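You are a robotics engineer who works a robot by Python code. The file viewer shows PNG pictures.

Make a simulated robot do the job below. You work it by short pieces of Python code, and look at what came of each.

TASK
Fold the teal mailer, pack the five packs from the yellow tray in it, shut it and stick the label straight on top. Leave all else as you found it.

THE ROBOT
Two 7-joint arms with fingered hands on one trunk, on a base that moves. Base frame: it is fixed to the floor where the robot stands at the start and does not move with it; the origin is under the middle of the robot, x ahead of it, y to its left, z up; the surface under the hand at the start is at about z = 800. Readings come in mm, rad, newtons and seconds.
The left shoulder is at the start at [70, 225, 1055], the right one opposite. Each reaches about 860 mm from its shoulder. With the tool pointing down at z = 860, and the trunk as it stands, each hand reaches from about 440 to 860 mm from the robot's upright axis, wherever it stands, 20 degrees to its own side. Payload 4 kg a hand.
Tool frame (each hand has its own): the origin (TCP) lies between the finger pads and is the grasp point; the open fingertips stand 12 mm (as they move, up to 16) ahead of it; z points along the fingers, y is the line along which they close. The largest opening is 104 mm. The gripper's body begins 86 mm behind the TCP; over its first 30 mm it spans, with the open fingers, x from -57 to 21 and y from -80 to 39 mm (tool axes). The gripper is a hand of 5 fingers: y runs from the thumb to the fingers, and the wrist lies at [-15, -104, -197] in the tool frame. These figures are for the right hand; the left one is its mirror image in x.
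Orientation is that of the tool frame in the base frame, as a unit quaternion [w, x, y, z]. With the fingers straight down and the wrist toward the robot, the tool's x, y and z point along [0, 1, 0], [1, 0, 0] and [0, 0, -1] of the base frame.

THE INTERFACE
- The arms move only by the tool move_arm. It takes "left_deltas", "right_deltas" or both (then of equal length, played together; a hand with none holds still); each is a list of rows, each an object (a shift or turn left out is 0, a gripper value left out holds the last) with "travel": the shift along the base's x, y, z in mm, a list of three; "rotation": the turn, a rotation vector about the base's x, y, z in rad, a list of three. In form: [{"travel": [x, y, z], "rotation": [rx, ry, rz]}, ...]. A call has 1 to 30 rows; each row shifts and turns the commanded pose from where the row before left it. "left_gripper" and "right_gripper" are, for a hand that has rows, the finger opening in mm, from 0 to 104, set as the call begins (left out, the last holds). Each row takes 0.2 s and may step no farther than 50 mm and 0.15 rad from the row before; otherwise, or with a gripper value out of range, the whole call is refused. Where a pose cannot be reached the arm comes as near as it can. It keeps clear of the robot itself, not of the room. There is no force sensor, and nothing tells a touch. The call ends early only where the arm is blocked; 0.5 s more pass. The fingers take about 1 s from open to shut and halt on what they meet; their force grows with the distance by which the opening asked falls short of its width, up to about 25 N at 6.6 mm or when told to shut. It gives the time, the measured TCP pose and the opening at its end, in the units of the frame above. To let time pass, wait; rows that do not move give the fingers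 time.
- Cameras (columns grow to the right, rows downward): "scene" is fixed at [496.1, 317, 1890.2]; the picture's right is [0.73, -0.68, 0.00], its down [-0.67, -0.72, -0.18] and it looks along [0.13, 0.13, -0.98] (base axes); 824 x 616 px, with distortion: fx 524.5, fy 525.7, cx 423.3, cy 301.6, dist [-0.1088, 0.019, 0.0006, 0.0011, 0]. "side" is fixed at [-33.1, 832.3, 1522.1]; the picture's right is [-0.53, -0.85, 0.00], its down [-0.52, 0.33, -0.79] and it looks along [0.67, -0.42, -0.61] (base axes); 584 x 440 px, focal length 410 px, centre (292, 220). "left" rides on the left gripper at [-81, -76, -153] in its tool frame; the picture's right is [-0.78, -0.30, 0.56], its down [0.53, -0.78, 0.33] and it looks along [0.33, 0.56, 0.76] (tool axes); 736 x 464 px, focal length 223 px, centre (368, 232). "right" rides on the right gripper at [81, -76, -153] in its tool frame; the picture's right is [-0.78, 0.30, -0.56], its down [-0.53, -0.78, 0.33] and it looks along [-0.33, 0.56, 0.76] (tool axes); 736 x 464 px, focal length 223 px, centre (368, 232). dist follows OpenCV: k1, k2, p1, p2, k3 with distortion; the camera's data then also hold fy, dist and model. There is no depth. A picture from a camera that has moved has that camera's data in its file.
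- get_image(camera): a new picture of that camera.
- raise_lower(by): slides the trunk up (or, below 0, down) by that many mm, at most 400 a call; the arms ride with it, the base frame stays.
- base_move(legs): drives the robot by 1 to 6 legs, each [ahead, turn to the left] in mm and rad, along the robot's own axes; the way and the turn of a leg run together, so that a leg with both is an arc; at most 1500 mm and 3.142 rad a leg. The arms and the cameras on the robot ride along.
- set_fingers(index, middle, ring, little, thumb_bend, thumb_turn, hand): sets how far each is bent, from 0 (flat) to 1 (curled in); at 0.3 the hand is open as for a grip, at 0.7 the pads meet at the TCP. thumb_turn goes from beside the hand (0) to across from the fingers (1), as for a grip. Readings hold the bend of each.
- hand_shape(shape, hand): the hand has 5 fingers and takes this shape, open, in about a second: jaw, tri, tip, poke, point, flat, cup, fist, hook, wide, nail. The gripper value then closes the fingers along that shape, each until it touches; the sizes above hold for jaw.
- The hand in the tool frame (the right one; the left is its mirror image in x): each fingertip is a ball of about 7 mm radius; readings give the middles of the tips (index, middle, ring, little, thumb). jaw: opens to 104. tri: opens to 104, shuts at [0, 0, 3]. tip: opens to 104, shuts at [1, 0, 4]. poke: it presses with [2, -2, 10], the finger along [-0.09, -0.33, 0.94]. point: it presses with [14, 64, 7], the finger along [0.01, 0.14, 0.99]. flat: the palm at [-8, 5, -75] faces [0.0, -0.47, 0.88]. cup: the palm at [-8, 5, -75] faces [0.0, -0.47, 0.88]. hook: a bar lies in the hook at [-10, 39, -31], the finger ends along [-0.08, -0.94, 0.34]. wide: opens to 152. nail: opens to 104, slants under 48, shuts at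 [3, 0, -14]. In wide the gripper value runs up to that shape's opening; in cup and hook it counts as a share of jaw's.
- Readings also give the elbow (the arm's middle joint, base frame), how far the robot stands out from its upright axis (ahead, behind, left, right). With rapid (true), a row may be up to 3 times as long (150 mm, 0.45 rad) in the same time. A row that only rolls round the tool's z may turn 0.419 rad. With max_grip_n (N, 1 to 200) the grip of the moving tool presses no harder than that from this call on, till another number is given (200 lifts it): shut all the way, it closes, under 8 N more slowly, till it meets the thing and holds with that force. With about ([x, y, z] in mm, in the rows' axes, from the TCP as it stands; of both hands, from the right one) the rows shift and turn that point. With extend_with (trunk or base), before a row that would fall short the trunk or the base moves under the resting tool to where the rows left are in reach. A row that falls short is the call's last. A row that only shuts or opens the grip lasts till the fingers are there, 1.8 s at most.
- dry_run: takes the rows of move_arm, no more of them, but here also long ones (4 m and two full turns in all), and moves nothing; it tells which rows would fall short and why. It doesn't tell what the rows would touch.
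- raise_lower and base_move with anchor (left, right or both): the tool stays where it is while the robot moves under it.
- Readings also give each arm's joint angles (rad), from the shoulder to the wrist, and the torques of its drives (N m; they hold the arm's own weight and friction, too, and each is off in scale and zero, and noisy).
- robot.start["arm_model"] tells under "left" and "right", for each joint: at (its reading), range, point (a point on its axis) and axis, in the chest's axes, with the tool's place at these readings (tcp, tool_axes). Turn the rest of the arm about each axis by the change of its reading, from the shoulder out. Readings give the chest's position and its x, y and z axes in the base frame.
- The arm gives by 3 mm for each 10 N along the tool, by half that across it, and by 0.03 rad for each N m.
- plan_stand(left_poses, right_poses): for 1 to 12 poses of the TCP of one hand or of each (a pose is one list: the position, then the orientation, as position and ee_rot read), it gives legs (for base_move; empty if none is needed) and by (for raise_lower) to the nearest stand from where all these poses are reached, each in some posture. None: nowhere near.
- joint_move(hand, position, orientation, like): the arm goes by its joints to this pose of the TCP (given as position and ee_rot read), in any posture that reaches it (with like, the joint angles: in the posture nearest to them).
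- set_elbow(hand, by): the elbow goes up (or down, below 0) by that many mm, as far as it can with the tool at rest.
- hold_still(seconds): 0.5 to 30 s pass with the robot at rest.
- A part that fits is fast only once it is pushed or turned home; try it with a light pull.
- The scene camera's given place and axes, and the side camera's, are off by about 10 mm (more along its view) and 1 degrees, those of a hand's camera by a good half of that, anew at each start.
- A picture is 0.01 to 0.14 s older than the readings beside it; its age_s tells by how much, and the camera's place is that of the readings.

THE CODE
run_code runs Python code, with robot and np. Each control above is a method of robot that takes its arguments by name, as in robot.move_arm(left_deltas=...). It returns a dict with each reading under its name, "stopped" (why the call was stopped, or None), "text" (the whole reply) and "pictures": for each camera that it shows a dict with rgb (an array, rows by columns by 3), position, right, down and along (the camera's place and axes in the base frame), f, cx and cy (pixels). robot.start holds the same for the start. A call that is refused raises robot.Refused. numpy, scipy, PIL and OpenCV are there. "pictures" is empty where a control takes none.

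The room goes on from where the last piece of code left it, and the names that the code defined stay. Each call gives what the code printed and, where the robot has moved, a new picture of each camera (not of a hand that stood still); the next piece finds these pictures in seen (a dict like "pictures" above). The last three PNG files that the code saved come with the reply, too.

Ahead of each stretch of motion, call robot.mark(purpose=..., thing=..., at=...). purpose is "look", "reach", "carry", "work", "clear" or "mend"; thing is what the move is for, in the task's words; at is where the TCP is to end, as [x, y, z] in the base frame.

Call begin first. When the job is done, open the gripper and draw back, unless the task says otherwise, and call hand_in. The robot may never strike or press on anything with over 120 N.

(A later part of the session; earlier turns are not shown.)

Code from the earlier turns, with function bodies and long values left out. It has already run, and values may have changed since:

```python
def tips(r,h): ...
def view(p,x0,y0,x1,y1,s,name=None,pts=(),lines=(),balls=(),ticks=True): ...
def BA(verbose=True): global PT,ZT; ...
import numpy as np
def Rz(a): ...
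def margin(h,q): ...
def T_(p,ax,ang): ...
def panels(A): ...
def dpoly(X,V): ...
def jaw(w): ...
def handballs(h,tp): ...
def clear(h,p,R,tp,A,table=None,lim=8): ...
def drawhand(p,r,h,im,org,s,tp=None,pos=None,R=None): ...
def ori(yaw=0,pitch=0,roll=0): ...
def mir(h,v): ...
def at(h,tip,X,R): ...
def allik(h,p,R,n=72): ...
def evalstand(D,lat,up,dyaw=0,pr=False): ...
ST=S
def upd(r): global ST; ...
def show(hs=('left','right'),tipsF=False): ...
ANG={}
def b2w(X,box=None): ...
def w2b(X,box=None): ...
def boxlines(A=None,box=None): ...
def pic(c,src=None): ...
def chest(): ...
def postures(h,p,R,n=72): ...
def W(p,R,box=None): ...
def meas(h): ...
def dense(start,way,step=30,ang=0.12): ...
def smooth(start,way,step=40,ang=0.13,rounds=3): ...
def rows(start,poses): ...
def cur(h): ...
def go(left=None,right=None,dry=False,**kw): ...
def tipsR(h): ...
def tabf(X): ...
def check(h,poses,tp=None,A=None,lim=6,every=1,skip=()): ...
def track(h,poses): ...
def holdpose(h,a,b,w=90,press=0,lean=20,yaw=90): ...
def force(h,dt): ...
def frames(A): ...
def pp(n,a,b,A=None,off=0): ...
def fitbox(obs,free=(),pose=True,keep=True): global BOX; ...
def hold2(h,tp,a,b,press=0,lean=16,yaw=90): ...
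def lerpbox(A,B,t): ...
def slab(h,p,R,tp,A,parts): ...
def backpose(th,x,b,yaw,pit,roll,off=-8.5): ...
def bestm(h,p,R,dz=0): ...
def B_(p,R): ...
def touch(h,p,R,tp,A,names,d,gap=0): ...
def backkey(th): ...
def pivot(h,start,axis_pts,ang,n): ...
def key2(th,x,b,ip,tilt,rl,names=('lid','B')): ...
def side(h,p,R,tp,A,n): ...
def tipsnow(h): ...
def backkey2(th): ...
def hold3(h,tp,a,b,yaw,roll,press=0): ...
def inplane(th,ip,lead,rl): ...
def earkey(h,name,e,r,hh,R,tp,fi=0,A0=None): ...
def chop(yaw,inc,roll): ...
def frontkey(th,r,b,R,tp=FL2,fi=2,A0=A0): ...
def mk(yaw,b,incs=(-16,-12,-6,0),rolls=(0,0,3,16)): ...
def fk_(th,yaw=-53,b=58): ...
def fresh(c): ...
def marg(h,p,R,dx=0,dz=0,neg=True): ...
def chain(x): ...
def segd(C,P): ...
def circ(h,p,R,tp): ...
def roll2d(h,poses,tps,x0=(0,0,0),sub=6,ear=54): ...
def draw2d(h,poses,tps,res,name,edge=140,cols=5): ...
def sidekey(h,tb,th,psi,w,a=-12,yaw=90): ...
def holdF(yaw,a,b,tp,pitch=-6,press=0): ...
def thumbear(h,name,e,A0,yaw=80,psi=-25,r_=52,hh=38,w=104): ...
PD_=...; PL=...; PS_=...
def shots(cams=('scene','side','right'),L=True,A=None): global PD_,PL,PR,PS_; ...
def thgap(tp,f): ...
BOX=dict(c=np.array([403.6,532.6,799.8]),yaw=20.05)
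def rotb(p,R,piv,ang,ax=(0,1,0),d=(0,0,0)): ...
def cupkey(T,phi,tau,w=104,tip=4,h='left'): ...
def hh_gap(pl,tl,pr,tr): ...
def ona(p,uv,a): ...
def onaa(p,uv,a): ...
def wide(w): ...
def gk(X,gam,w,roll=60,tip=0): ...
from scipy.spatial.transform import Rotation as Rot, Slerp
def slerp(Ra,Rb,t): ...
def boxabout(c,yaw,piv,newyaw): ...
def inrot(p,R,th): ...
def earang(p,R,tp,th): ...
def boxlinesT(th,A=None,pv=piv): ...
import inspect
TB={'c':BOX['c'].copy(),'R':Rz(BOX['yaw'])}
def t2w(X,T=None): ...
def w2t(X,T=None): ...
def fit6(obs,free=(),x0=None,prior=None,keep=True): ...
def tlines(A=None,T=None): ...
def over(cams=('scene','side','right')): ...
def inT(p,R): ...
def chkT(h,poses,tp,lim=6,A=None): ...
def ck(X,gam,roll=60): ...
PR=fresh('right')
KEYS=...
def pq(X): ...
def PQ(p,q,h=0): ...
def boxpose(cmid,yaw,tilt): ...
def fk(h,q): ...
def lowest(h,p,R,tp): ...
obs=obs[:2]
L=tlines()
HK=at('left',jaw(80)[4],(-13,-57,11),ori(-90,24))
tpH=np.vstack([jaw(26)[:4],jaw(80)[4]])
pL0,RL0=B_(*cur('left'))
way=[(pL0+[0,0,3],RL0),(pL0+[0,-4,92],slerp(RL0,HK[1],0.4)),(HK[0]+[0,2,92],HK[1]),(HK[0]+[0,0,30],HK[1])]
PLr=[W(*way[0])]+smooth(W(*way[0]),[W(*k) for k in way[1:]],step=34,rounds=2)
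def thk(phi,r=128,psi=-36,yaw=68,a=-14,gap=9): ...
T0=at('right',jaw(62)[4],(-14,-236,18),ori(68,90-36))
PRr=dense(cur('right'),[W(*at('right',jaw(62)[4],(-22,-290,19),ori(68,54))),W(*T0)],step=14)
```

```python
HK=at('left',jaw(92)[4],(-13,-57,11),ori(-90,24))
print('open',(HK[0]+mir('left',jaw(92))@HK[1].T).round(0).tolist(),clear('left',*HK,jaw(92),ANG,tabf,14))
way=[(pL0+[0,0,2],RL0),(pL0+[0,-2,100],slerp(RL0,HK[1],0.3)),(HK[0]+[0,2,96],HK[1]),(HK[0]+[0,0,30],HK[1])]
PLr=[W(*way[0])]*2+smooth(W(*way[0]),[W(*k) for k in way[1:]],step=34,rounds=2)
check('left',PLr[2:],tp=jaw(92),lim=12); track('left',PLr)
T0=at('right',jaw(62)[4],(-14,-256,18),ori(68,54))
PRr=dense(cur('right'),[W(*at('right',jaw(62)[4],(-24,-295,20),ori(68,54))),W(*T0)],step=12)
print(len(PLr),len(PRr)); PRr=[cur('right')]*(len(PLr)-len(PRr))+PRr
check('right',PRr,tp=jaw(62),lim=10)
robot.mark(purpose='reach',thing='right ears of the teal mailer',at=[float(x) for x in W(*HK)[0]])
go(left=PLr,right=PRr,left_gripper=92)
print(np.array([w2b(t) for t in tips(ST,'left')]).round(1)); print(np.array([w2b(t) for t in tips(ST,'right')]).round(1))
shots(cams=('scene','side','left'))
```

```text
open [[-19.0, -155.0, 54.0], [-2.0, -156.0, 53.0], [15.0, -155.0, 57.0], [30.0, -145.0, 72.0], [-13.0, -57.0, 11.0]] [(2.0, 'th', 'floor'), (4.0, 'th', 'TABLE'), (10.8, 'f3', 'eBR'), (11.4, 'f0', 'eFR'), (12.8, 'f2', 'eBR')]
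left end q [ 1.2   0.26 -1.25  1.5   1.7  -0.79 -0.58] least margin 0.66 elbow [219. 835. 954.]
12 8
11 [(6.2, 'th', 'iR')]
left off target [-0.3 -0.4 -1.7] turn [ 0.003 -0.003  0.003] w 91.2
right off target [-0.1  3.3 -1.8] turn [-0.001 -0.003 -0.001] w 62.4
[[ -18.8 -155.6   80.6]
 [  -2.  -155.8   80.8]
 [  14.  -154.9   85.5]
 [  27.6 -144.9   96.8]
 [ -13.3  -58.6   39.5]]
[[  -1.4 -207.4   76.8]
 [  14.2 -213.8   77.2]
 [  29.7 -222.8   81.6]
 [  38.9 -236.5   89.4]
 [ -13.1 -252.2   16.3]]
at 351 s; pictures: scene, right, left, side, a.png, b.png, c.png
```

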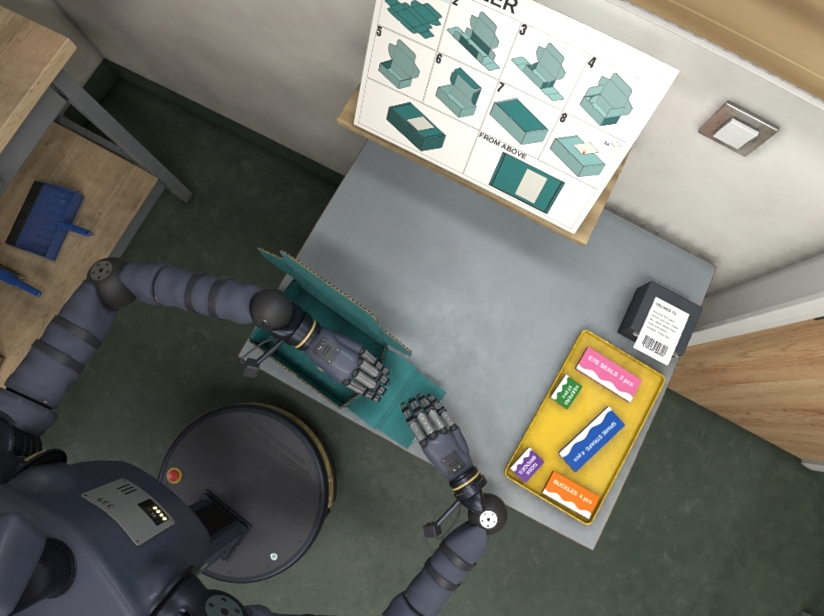

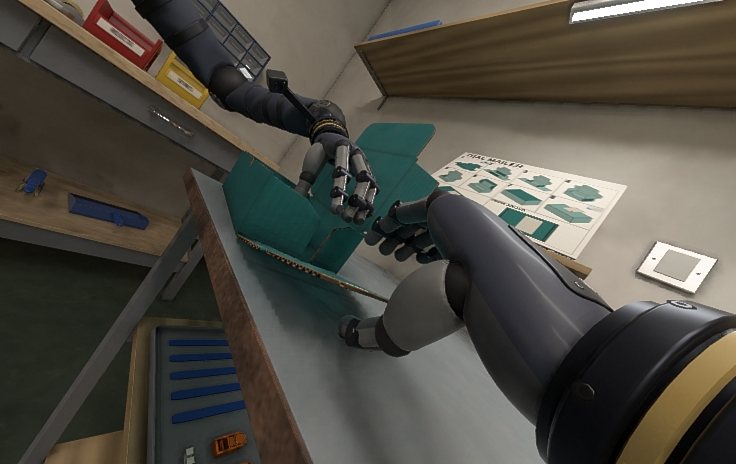

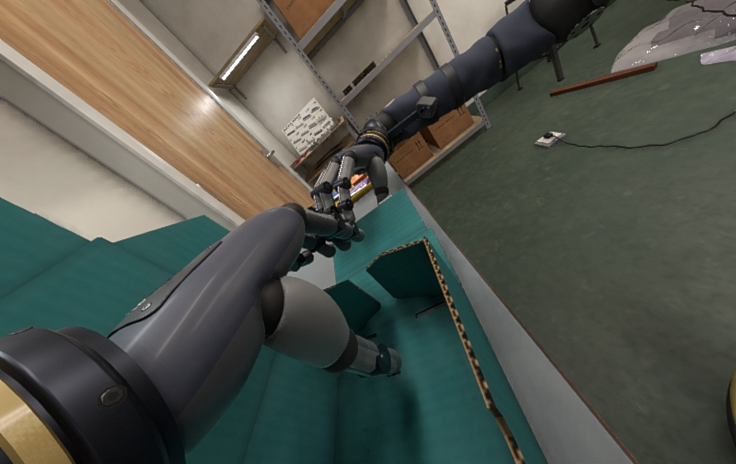

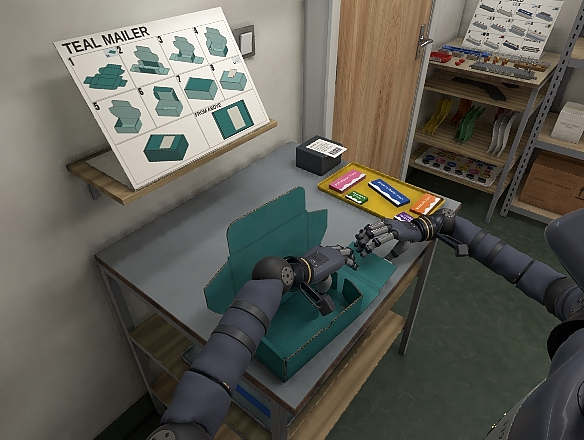

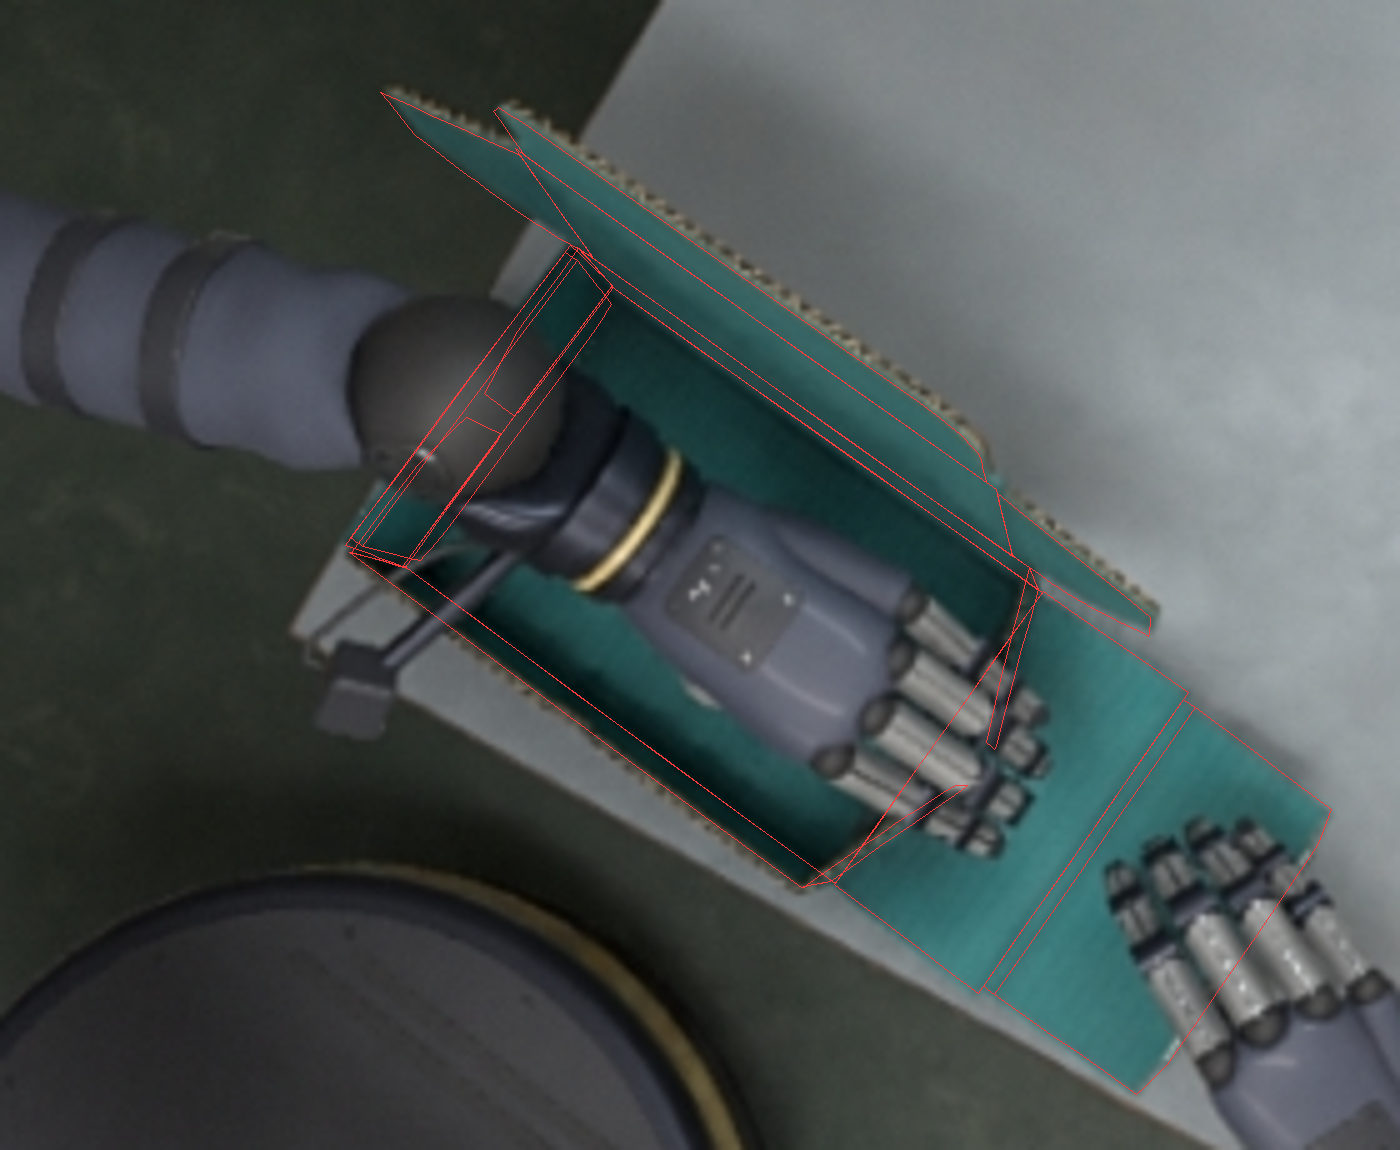

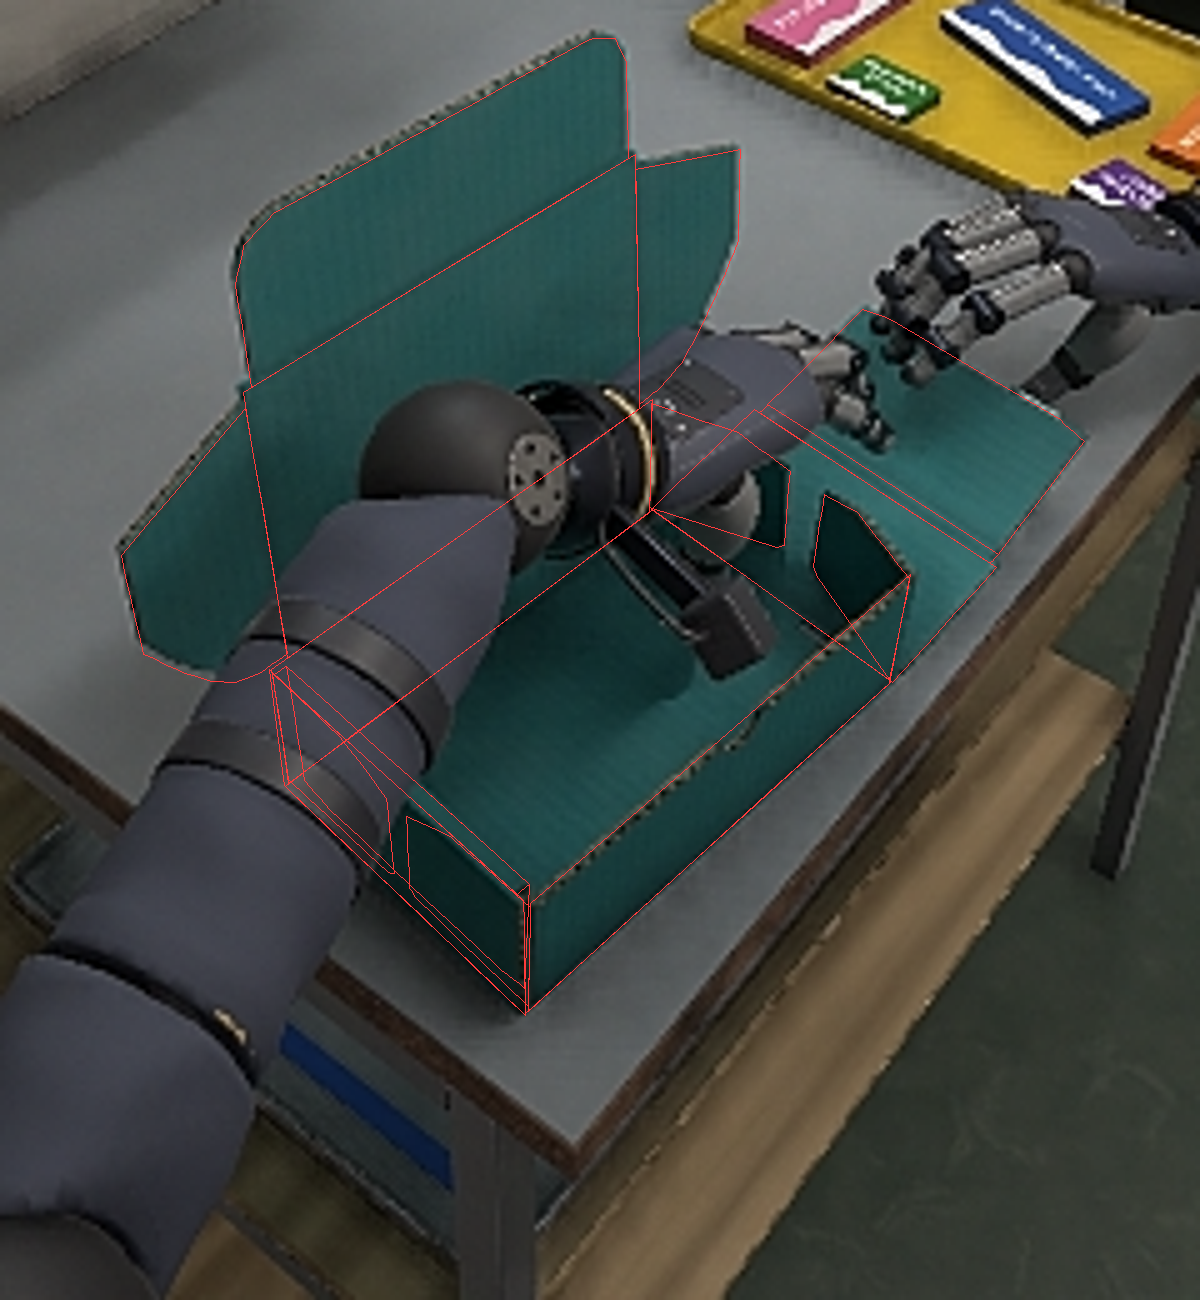

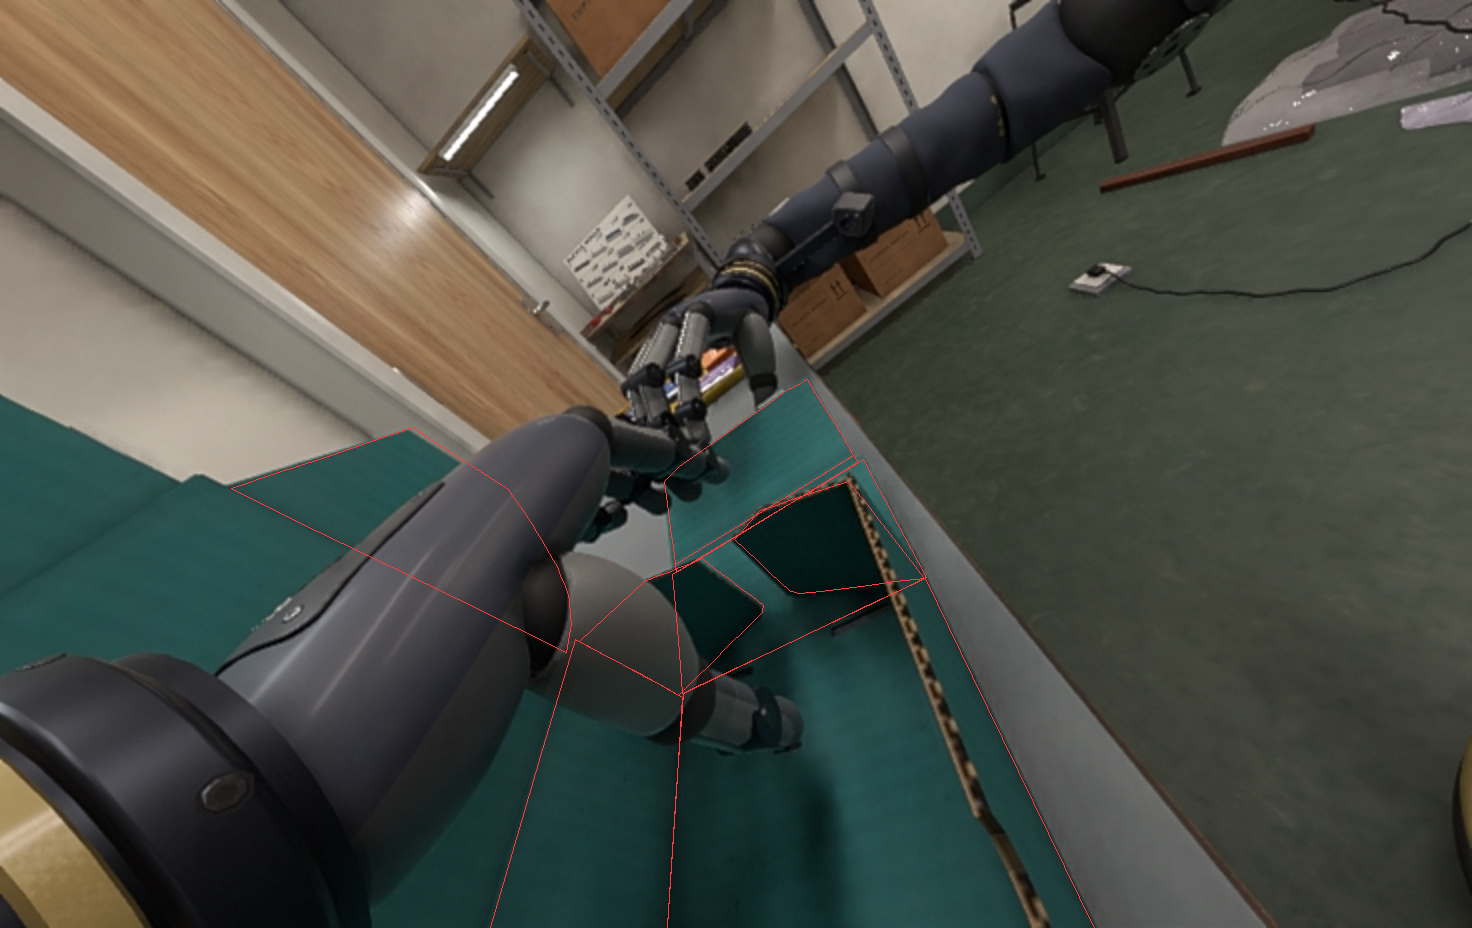

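```python
Pq=dense(cur('left'),[W(HK[0]+[0,0,4],HK[1])],step=13)+[W(HK[0]+[0,0,-1],HK[1]),W(HK[0]+[0,0,-5.5],HK[1])]
go(left=Pq)
print(np.array([w2b(t) for t in tips(ST,'left')]).round(1), ST['left_bend'])
robot.mark(purpose='work',thing='right ears of the teal mailer',at=[float(x) for x in Pq[-1][0]])
r=robot.set_fingers(index=0.66,middle=0.66,ring=0.66,little=0.62,hand='left'); upd(r)
print(np.array([w2b(t) for t in tips(ST,'left')]).round(1), ST['left_bend'])
ANG.update(eFR=90,eBR=90)
shots(cams=('right','side','left'))
```

```text
left off target [ 0.  -0.5  7.1] turn [ 0.012 -0.006  0.002] w 92.4
[[ -18.7 -155.9   53.5]
 [  -1.9 -156.1   53.8]
 [  14.1 -155.3   58.6]
 [  27.7 -145.3   70.1]
 [ -12.9  -58.6   13.2]] [0.34, 0.35, 0.35, 0.38, 0.34, 0.98]
[[ -20.2 -118.6   36.2]
 [  -1.2 -127.    38.6]
 [  14.7 -122.    41.4]
 [  34.7 -126.7   53.4]
 [ -13.2  -58.3   11.4]] [0.65, 0.58, 0.62, 0.54, 0.34, 0.98]
at 354 s; pictures: scene, left, side, a.png, b.png, c.png
```

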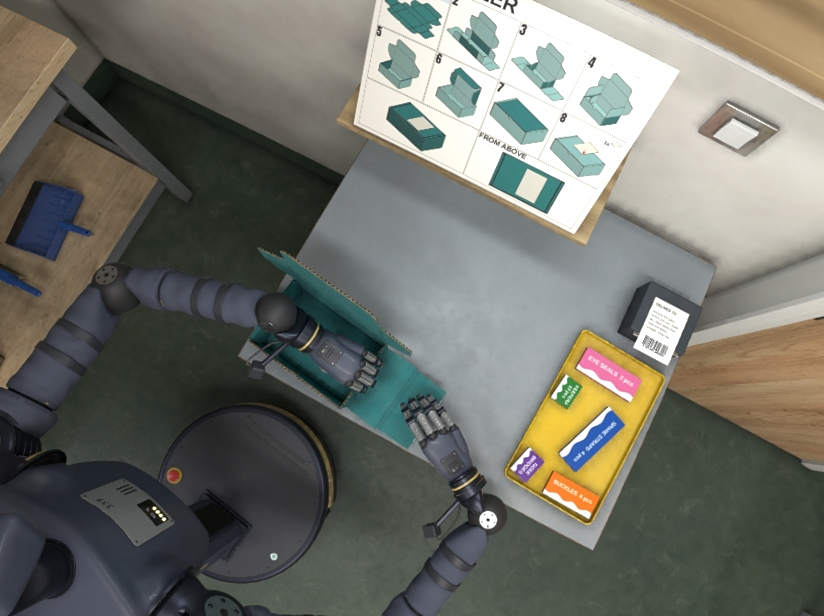

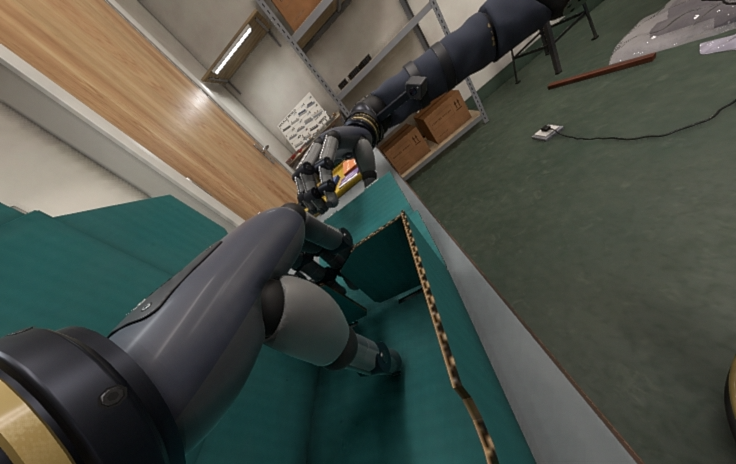

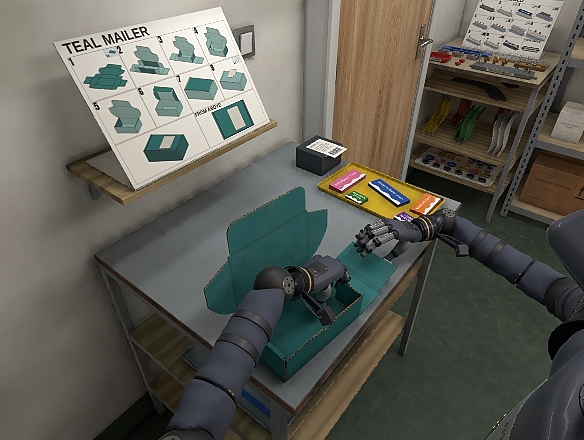

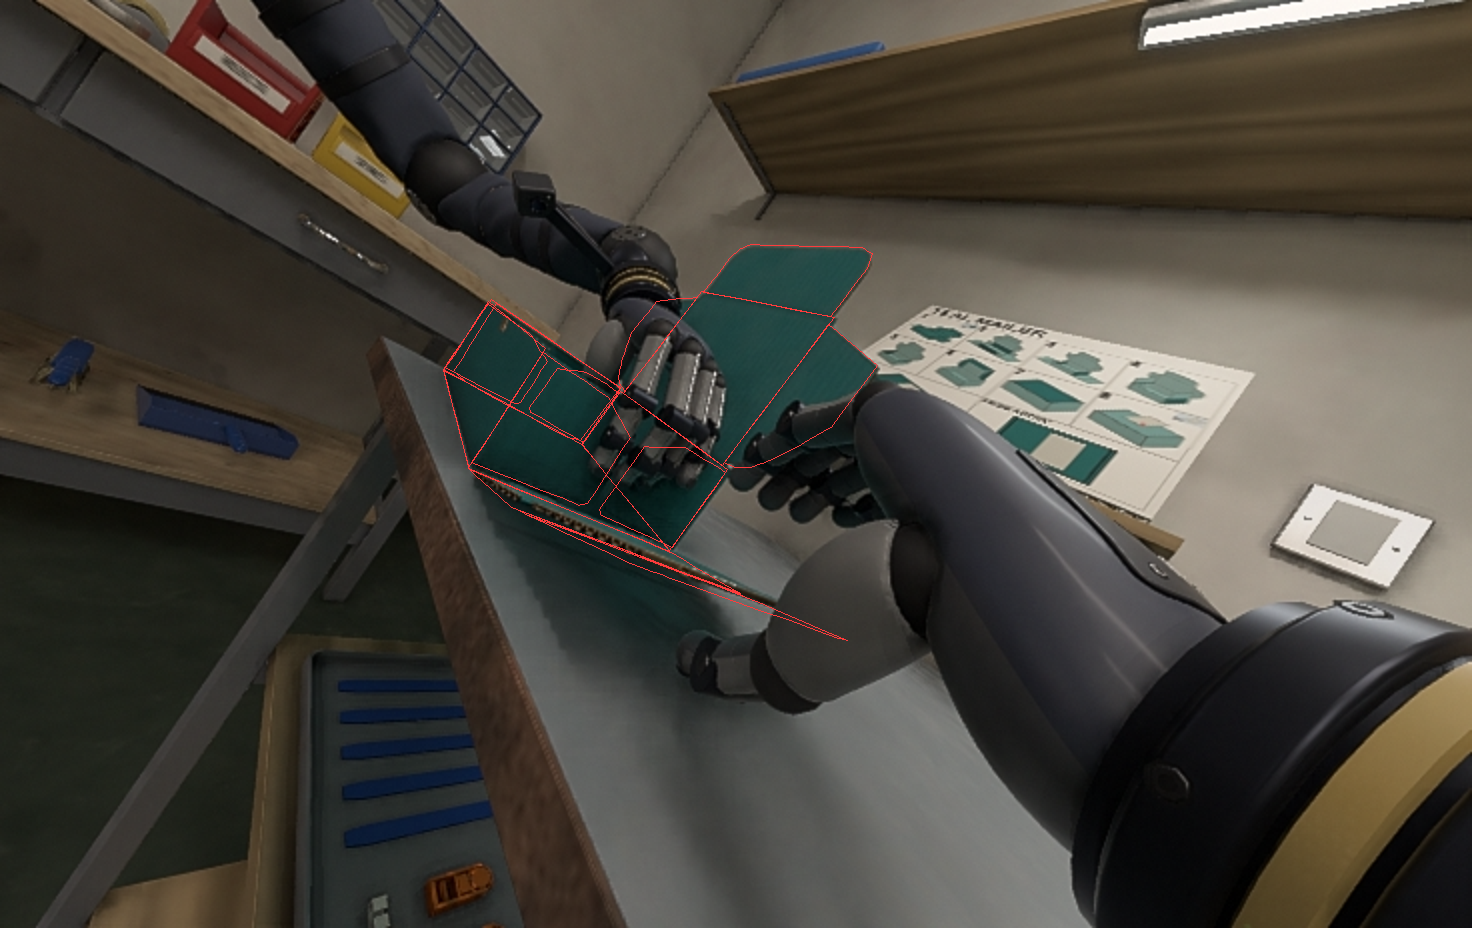

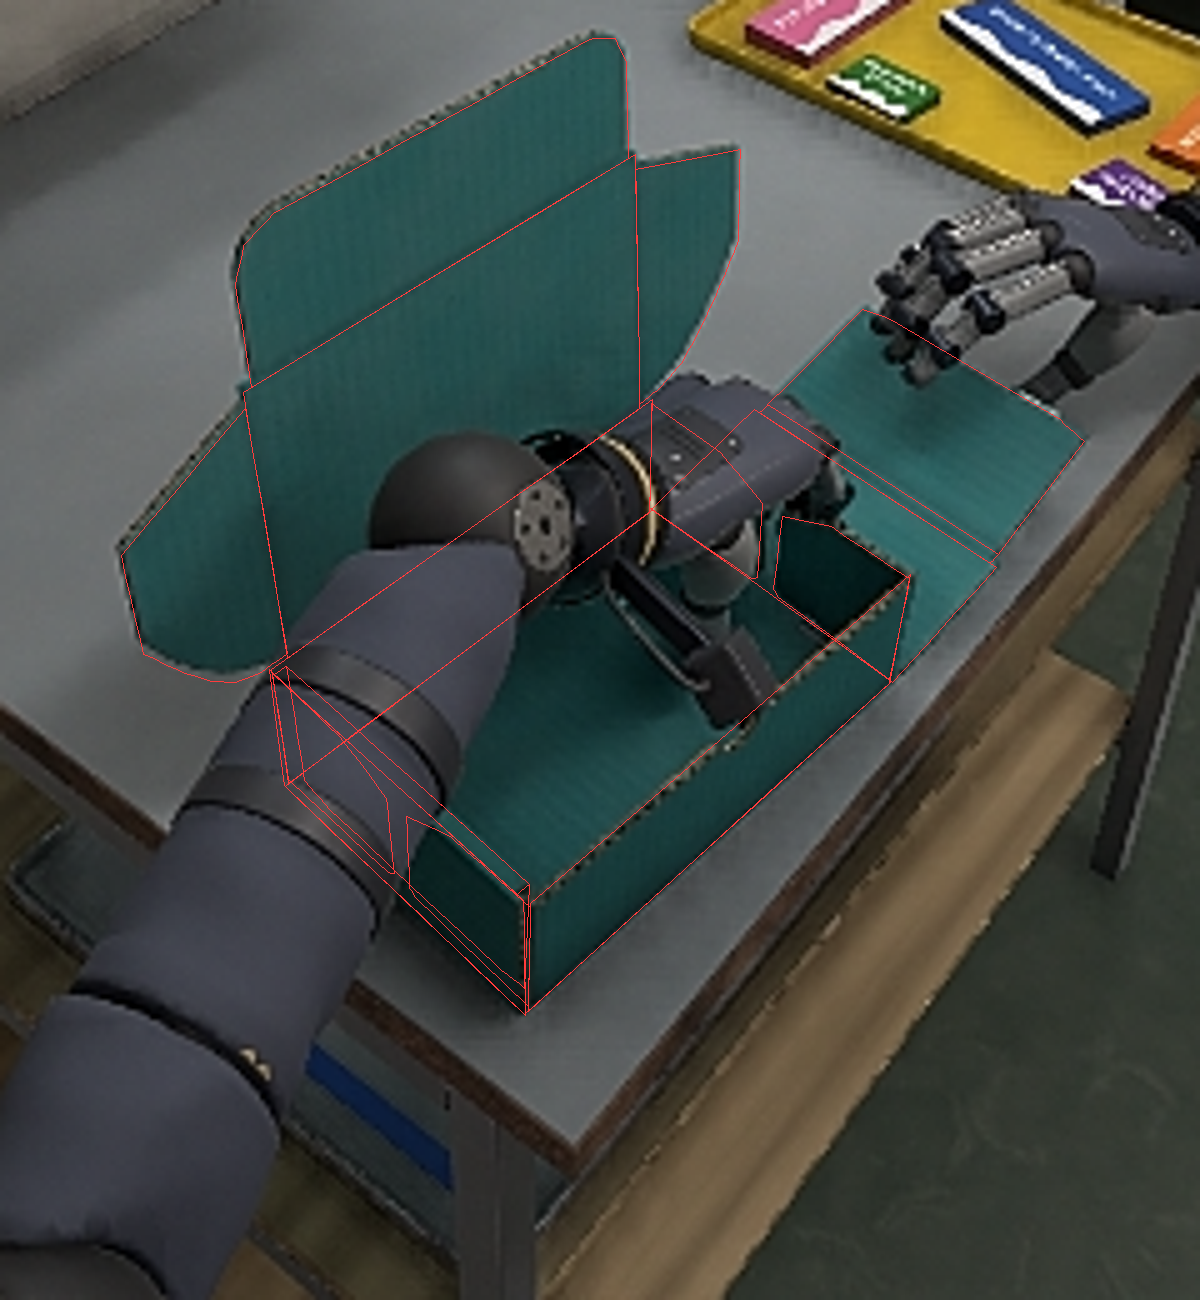

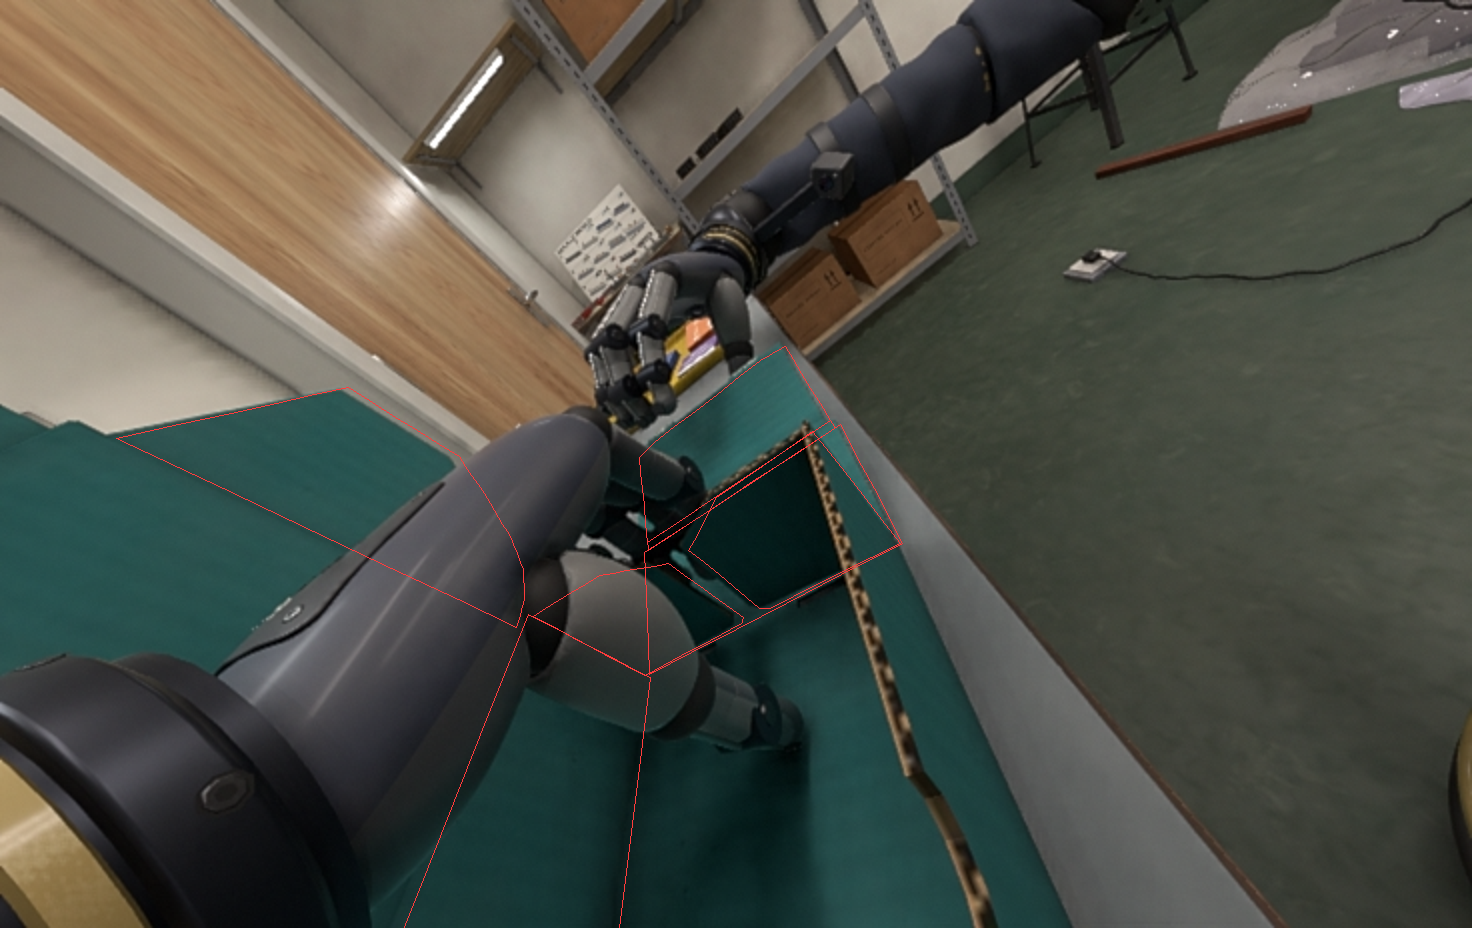

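```python
keys=[thk(13,r=139),thk(19,r=134),thk(26,r=131),thk(33,r=129),thk(40),thk(46),thk(52),thk(57)]
PRr=[W(*k) for k in keys]
for k,P_ in zip(keys,PRr):
    print((k[0]+jaw(62)@k[1].T)[[0,4]].round(0).tolist(), hh_gap(meas('left'),tipsR('left'),P_,jaw(62)), clear('right',*k,jaw(62),dict(ANG,oR=-5),tabf,20)[:2])
track('right',PRr)
robot.mark(purpose='work',thing='right side wall of the teal mailer',at=[float(x) for x in PRr[-1][0]])
go(right=PRr)
print(np.array([w2b(t) for t in tips(ST,'left')]).round(1), ST['left_bend'])
print(np.array([w2b(t) for t in tips(ST,'right')]).round(1))
ANG.update(oR=55,sR=4)
shots(cams=('right','side','left'))
```

```text
[[-2.0, -205.0, 85.0], [-14.0, -249.0, 23.0]] 51.07723543854347 [(16.5, 'th', 'TABLE')]
[[-2.0, -197.0, 98.0], [-14.0, -242.0, 36.0]] 46.30826777373912 []
[[-2.0, -189.0, 112.0], [-14.0, -234.0, 50.0]] 45.68290442621828 []
[[-2.0, -180.0, 125.0], [-14.0, -225.0, 64.0]] 47.19327213214185 []
[[-2.0, -171.0, 138.0], [-14.0, -216.0, 76.0]] 47.755043970341944 []
[[-2.0, -162.0, 149.0], [-14.0, -207.0, 87.0]] 47.568592506436275 []
[[-2.0, -153.0, 158.0], [-14.0, -198.0, 96.0]] 46.154171123494216 []
[[-2.0, -144.0, 165.0], [-14.0, -189.0, 103.0]] 43.197048379314516 []
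right end q [ 0.31  0.77  0.02  1.76  2.17 -1.12 -1.07] least margin 0.48 elbow [167.  62. 843.]
right off target [-0.7  2.7 -2.1] turn [-0.001 -0.002 -0.002] w 62.6
[[ -19.9 -120.3   34.7]
 [  -2.9 -119.    35.8]
 [  13.6 -118.    39.4]
 [  33.8 -120.    50.3]
 [ -14.2  -57.7   10.3]] [0.64, 0.66, 0.65, 0.6, 0.35, 0.98]
[[  -2.1 -141.2  161.9]
 [  13.5 -147.7  162.3]
 [  29.  -156.7  166.7]
 [  38.2 -170.4  174.4]
 [ -13.9 -186.8   99.7]]
at 356 s; pictures: scene, right, side, a.png, b.png, c.png
```

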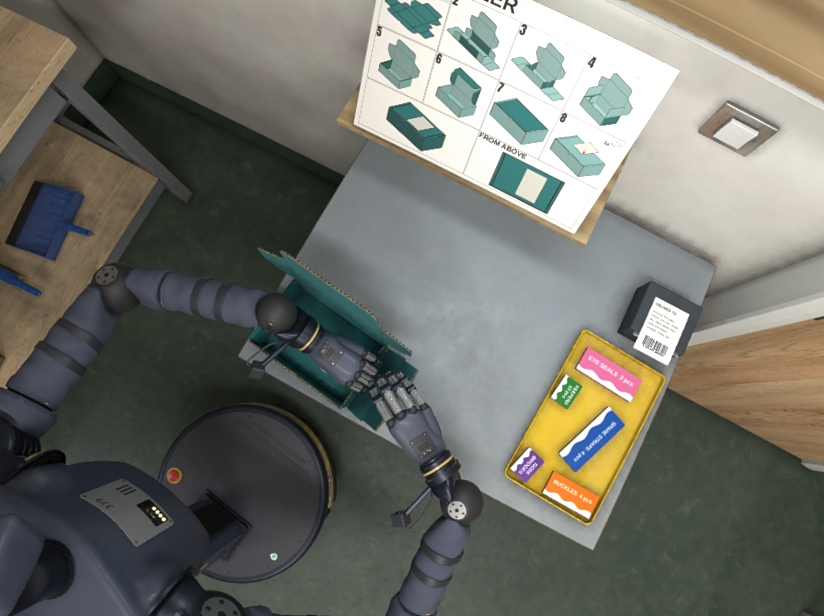

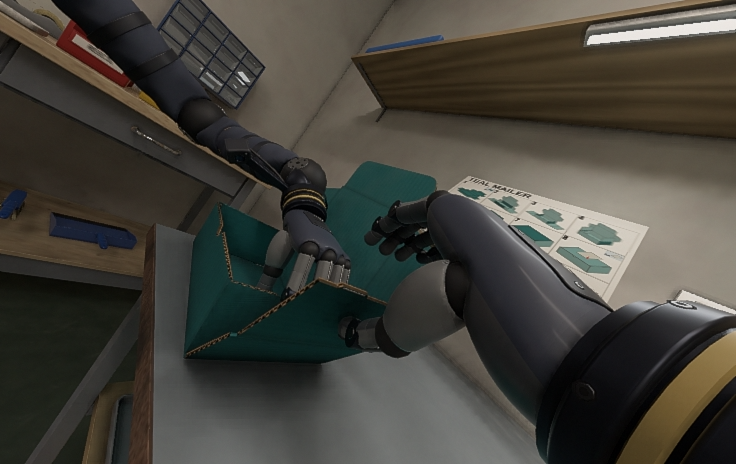

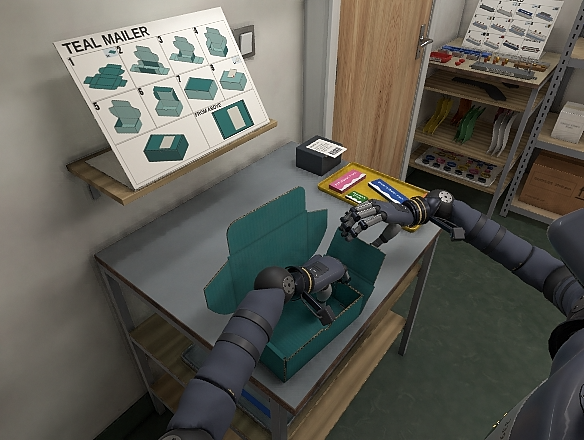

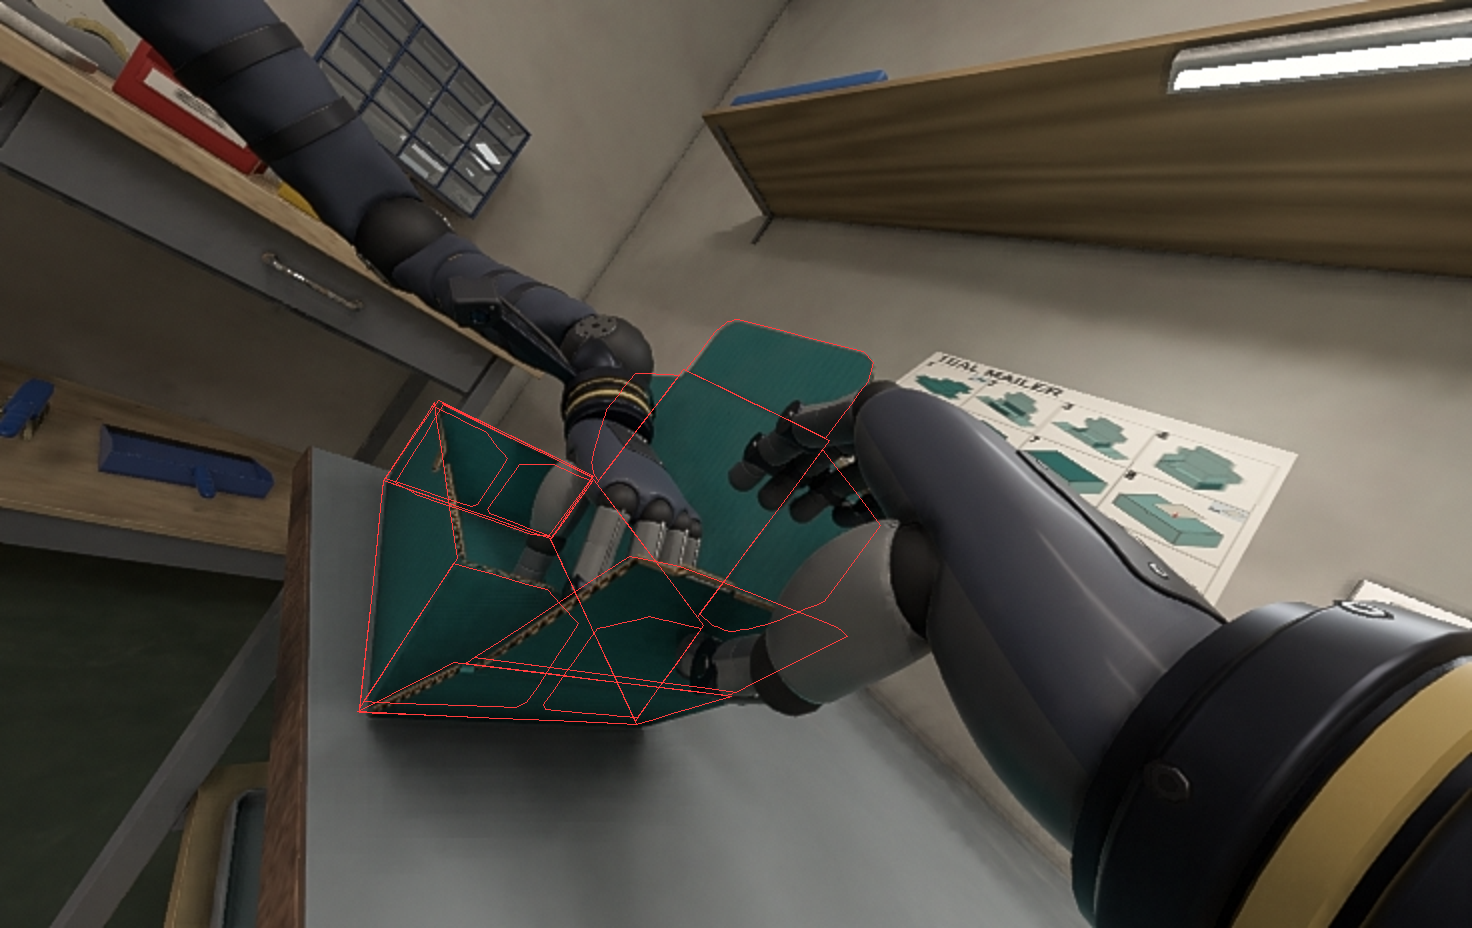

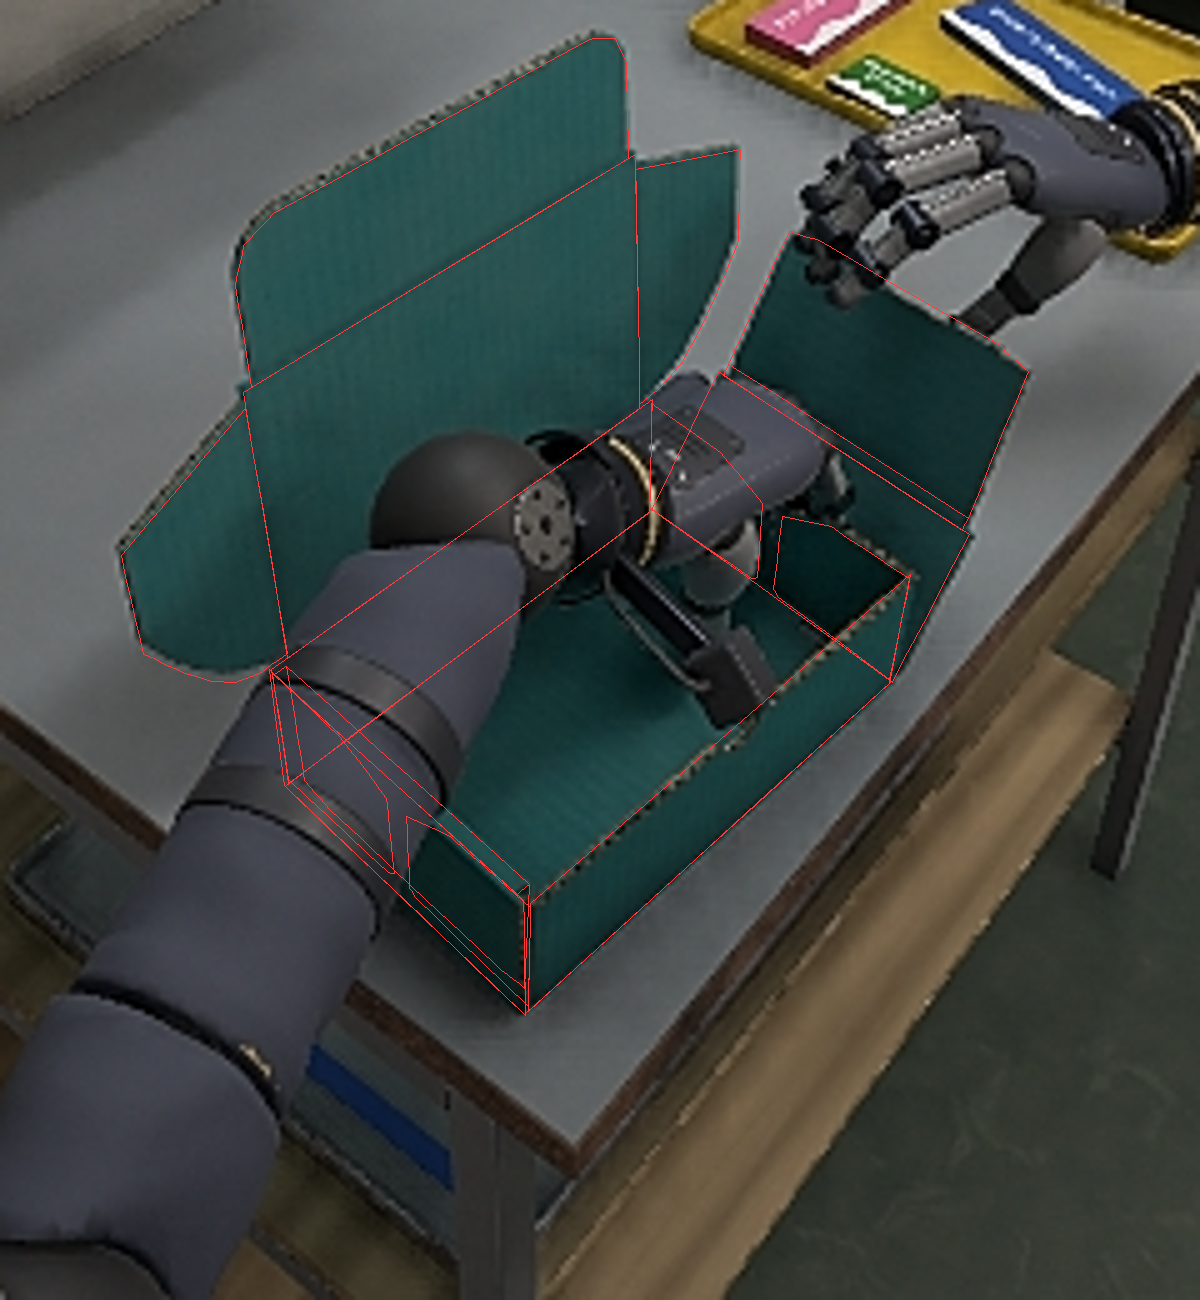

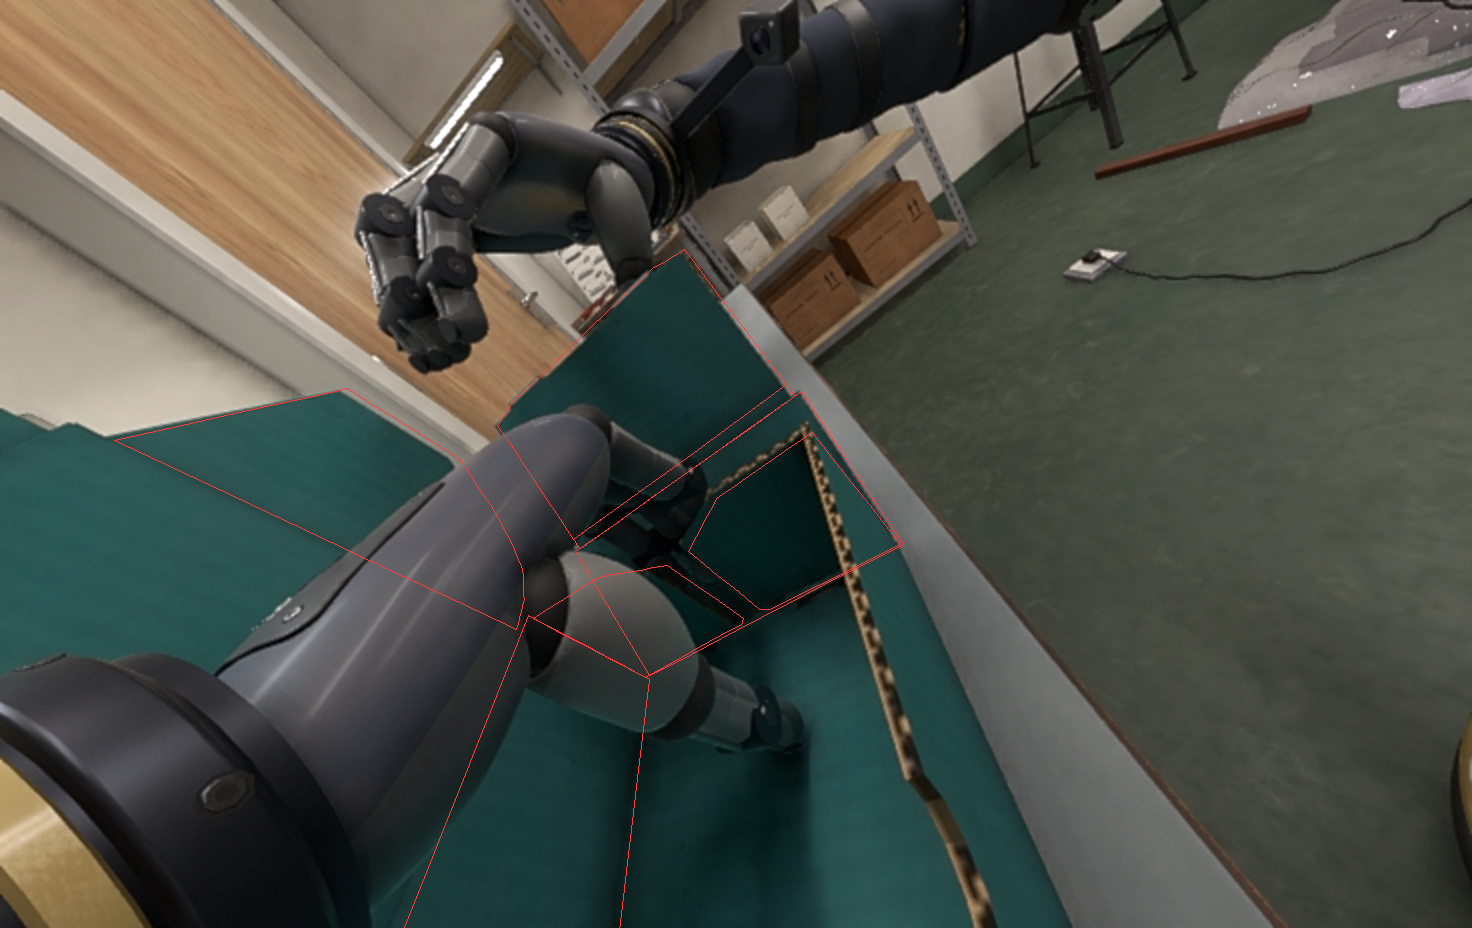

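```python
r=robot.hold_still(seconds=15); upd(r)
LH=at('left',jaw(66)[1],(-3,51,11),ori(-90,-27))
print((LH[0]+mir('left',jaw(66))@LH[1].T).round(0).tolist(),clear('left',*LH,jaw(66),ANG,tabf,14),marg('left',*W(*LH))[0])
pL0,RL0=B_(*cur('left'))
UP=(pL0+[0,0,58],RL0)
way=[(np.array([-14,-30,112.]),ori(-90,10)),(LH[0]+[0,2,82],ori(-90,-20)),(LH[0]+[0,3,22],LH[1])]
PL2=smooth(W(*UP),[W(*k) for k in way],step=34,rounds=2)
check('left',PL2,tp=jaw(66),lim=10); track('left',[W(*UP)]+PL2); print(len(PL2))
for tb_,th_,ps,w in KEYS[3:]:
    k=sidekey('right',tb_,th_,ps,w,a=-14); print(round(hh_gap(W(*LH),jaw(66),W(*k),jaw(w))),end=' ')
```

```text
[[-20.0, 51.0, 12.0], [-3.0, 51.0, 11.0], [14.0, 48.0, 14.0], [29.0, 42.0, 29.0], [-14.0, 122.0, 49.0]] [(-8.6, 'th', 'oL'), (-8.2, 'th', 'iL'), (-7.7, 'th', 'sL'), (-3.8, 'th', 'eFL'), (2.0, 'f1', 'floor'), (2.6, 'f0', 'floor'), (4.0, 'f1', 'TABLE'), (4.6, 'f0', 'TABLE'), (5.1, 'f2', 'floor'), (7.1, 'f2', 'TABLE'), (12.4, 'th', 'eBL')] 0.7326749860081434
7 [(0.8, 'th', 'oL'), (0.8, 'th', 'sL'), (5.3, 'th', 'iL'), (9.9, 'th', 'eFL')]
left end q [ 1.61  0.36 -1.58  1.56  1.67 -1.41 -0.36] least margin 0.59 elbow [ 224.  869. 1076.]
8
102 83 61 46 56
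at 371 s; pictures: scene, side
```

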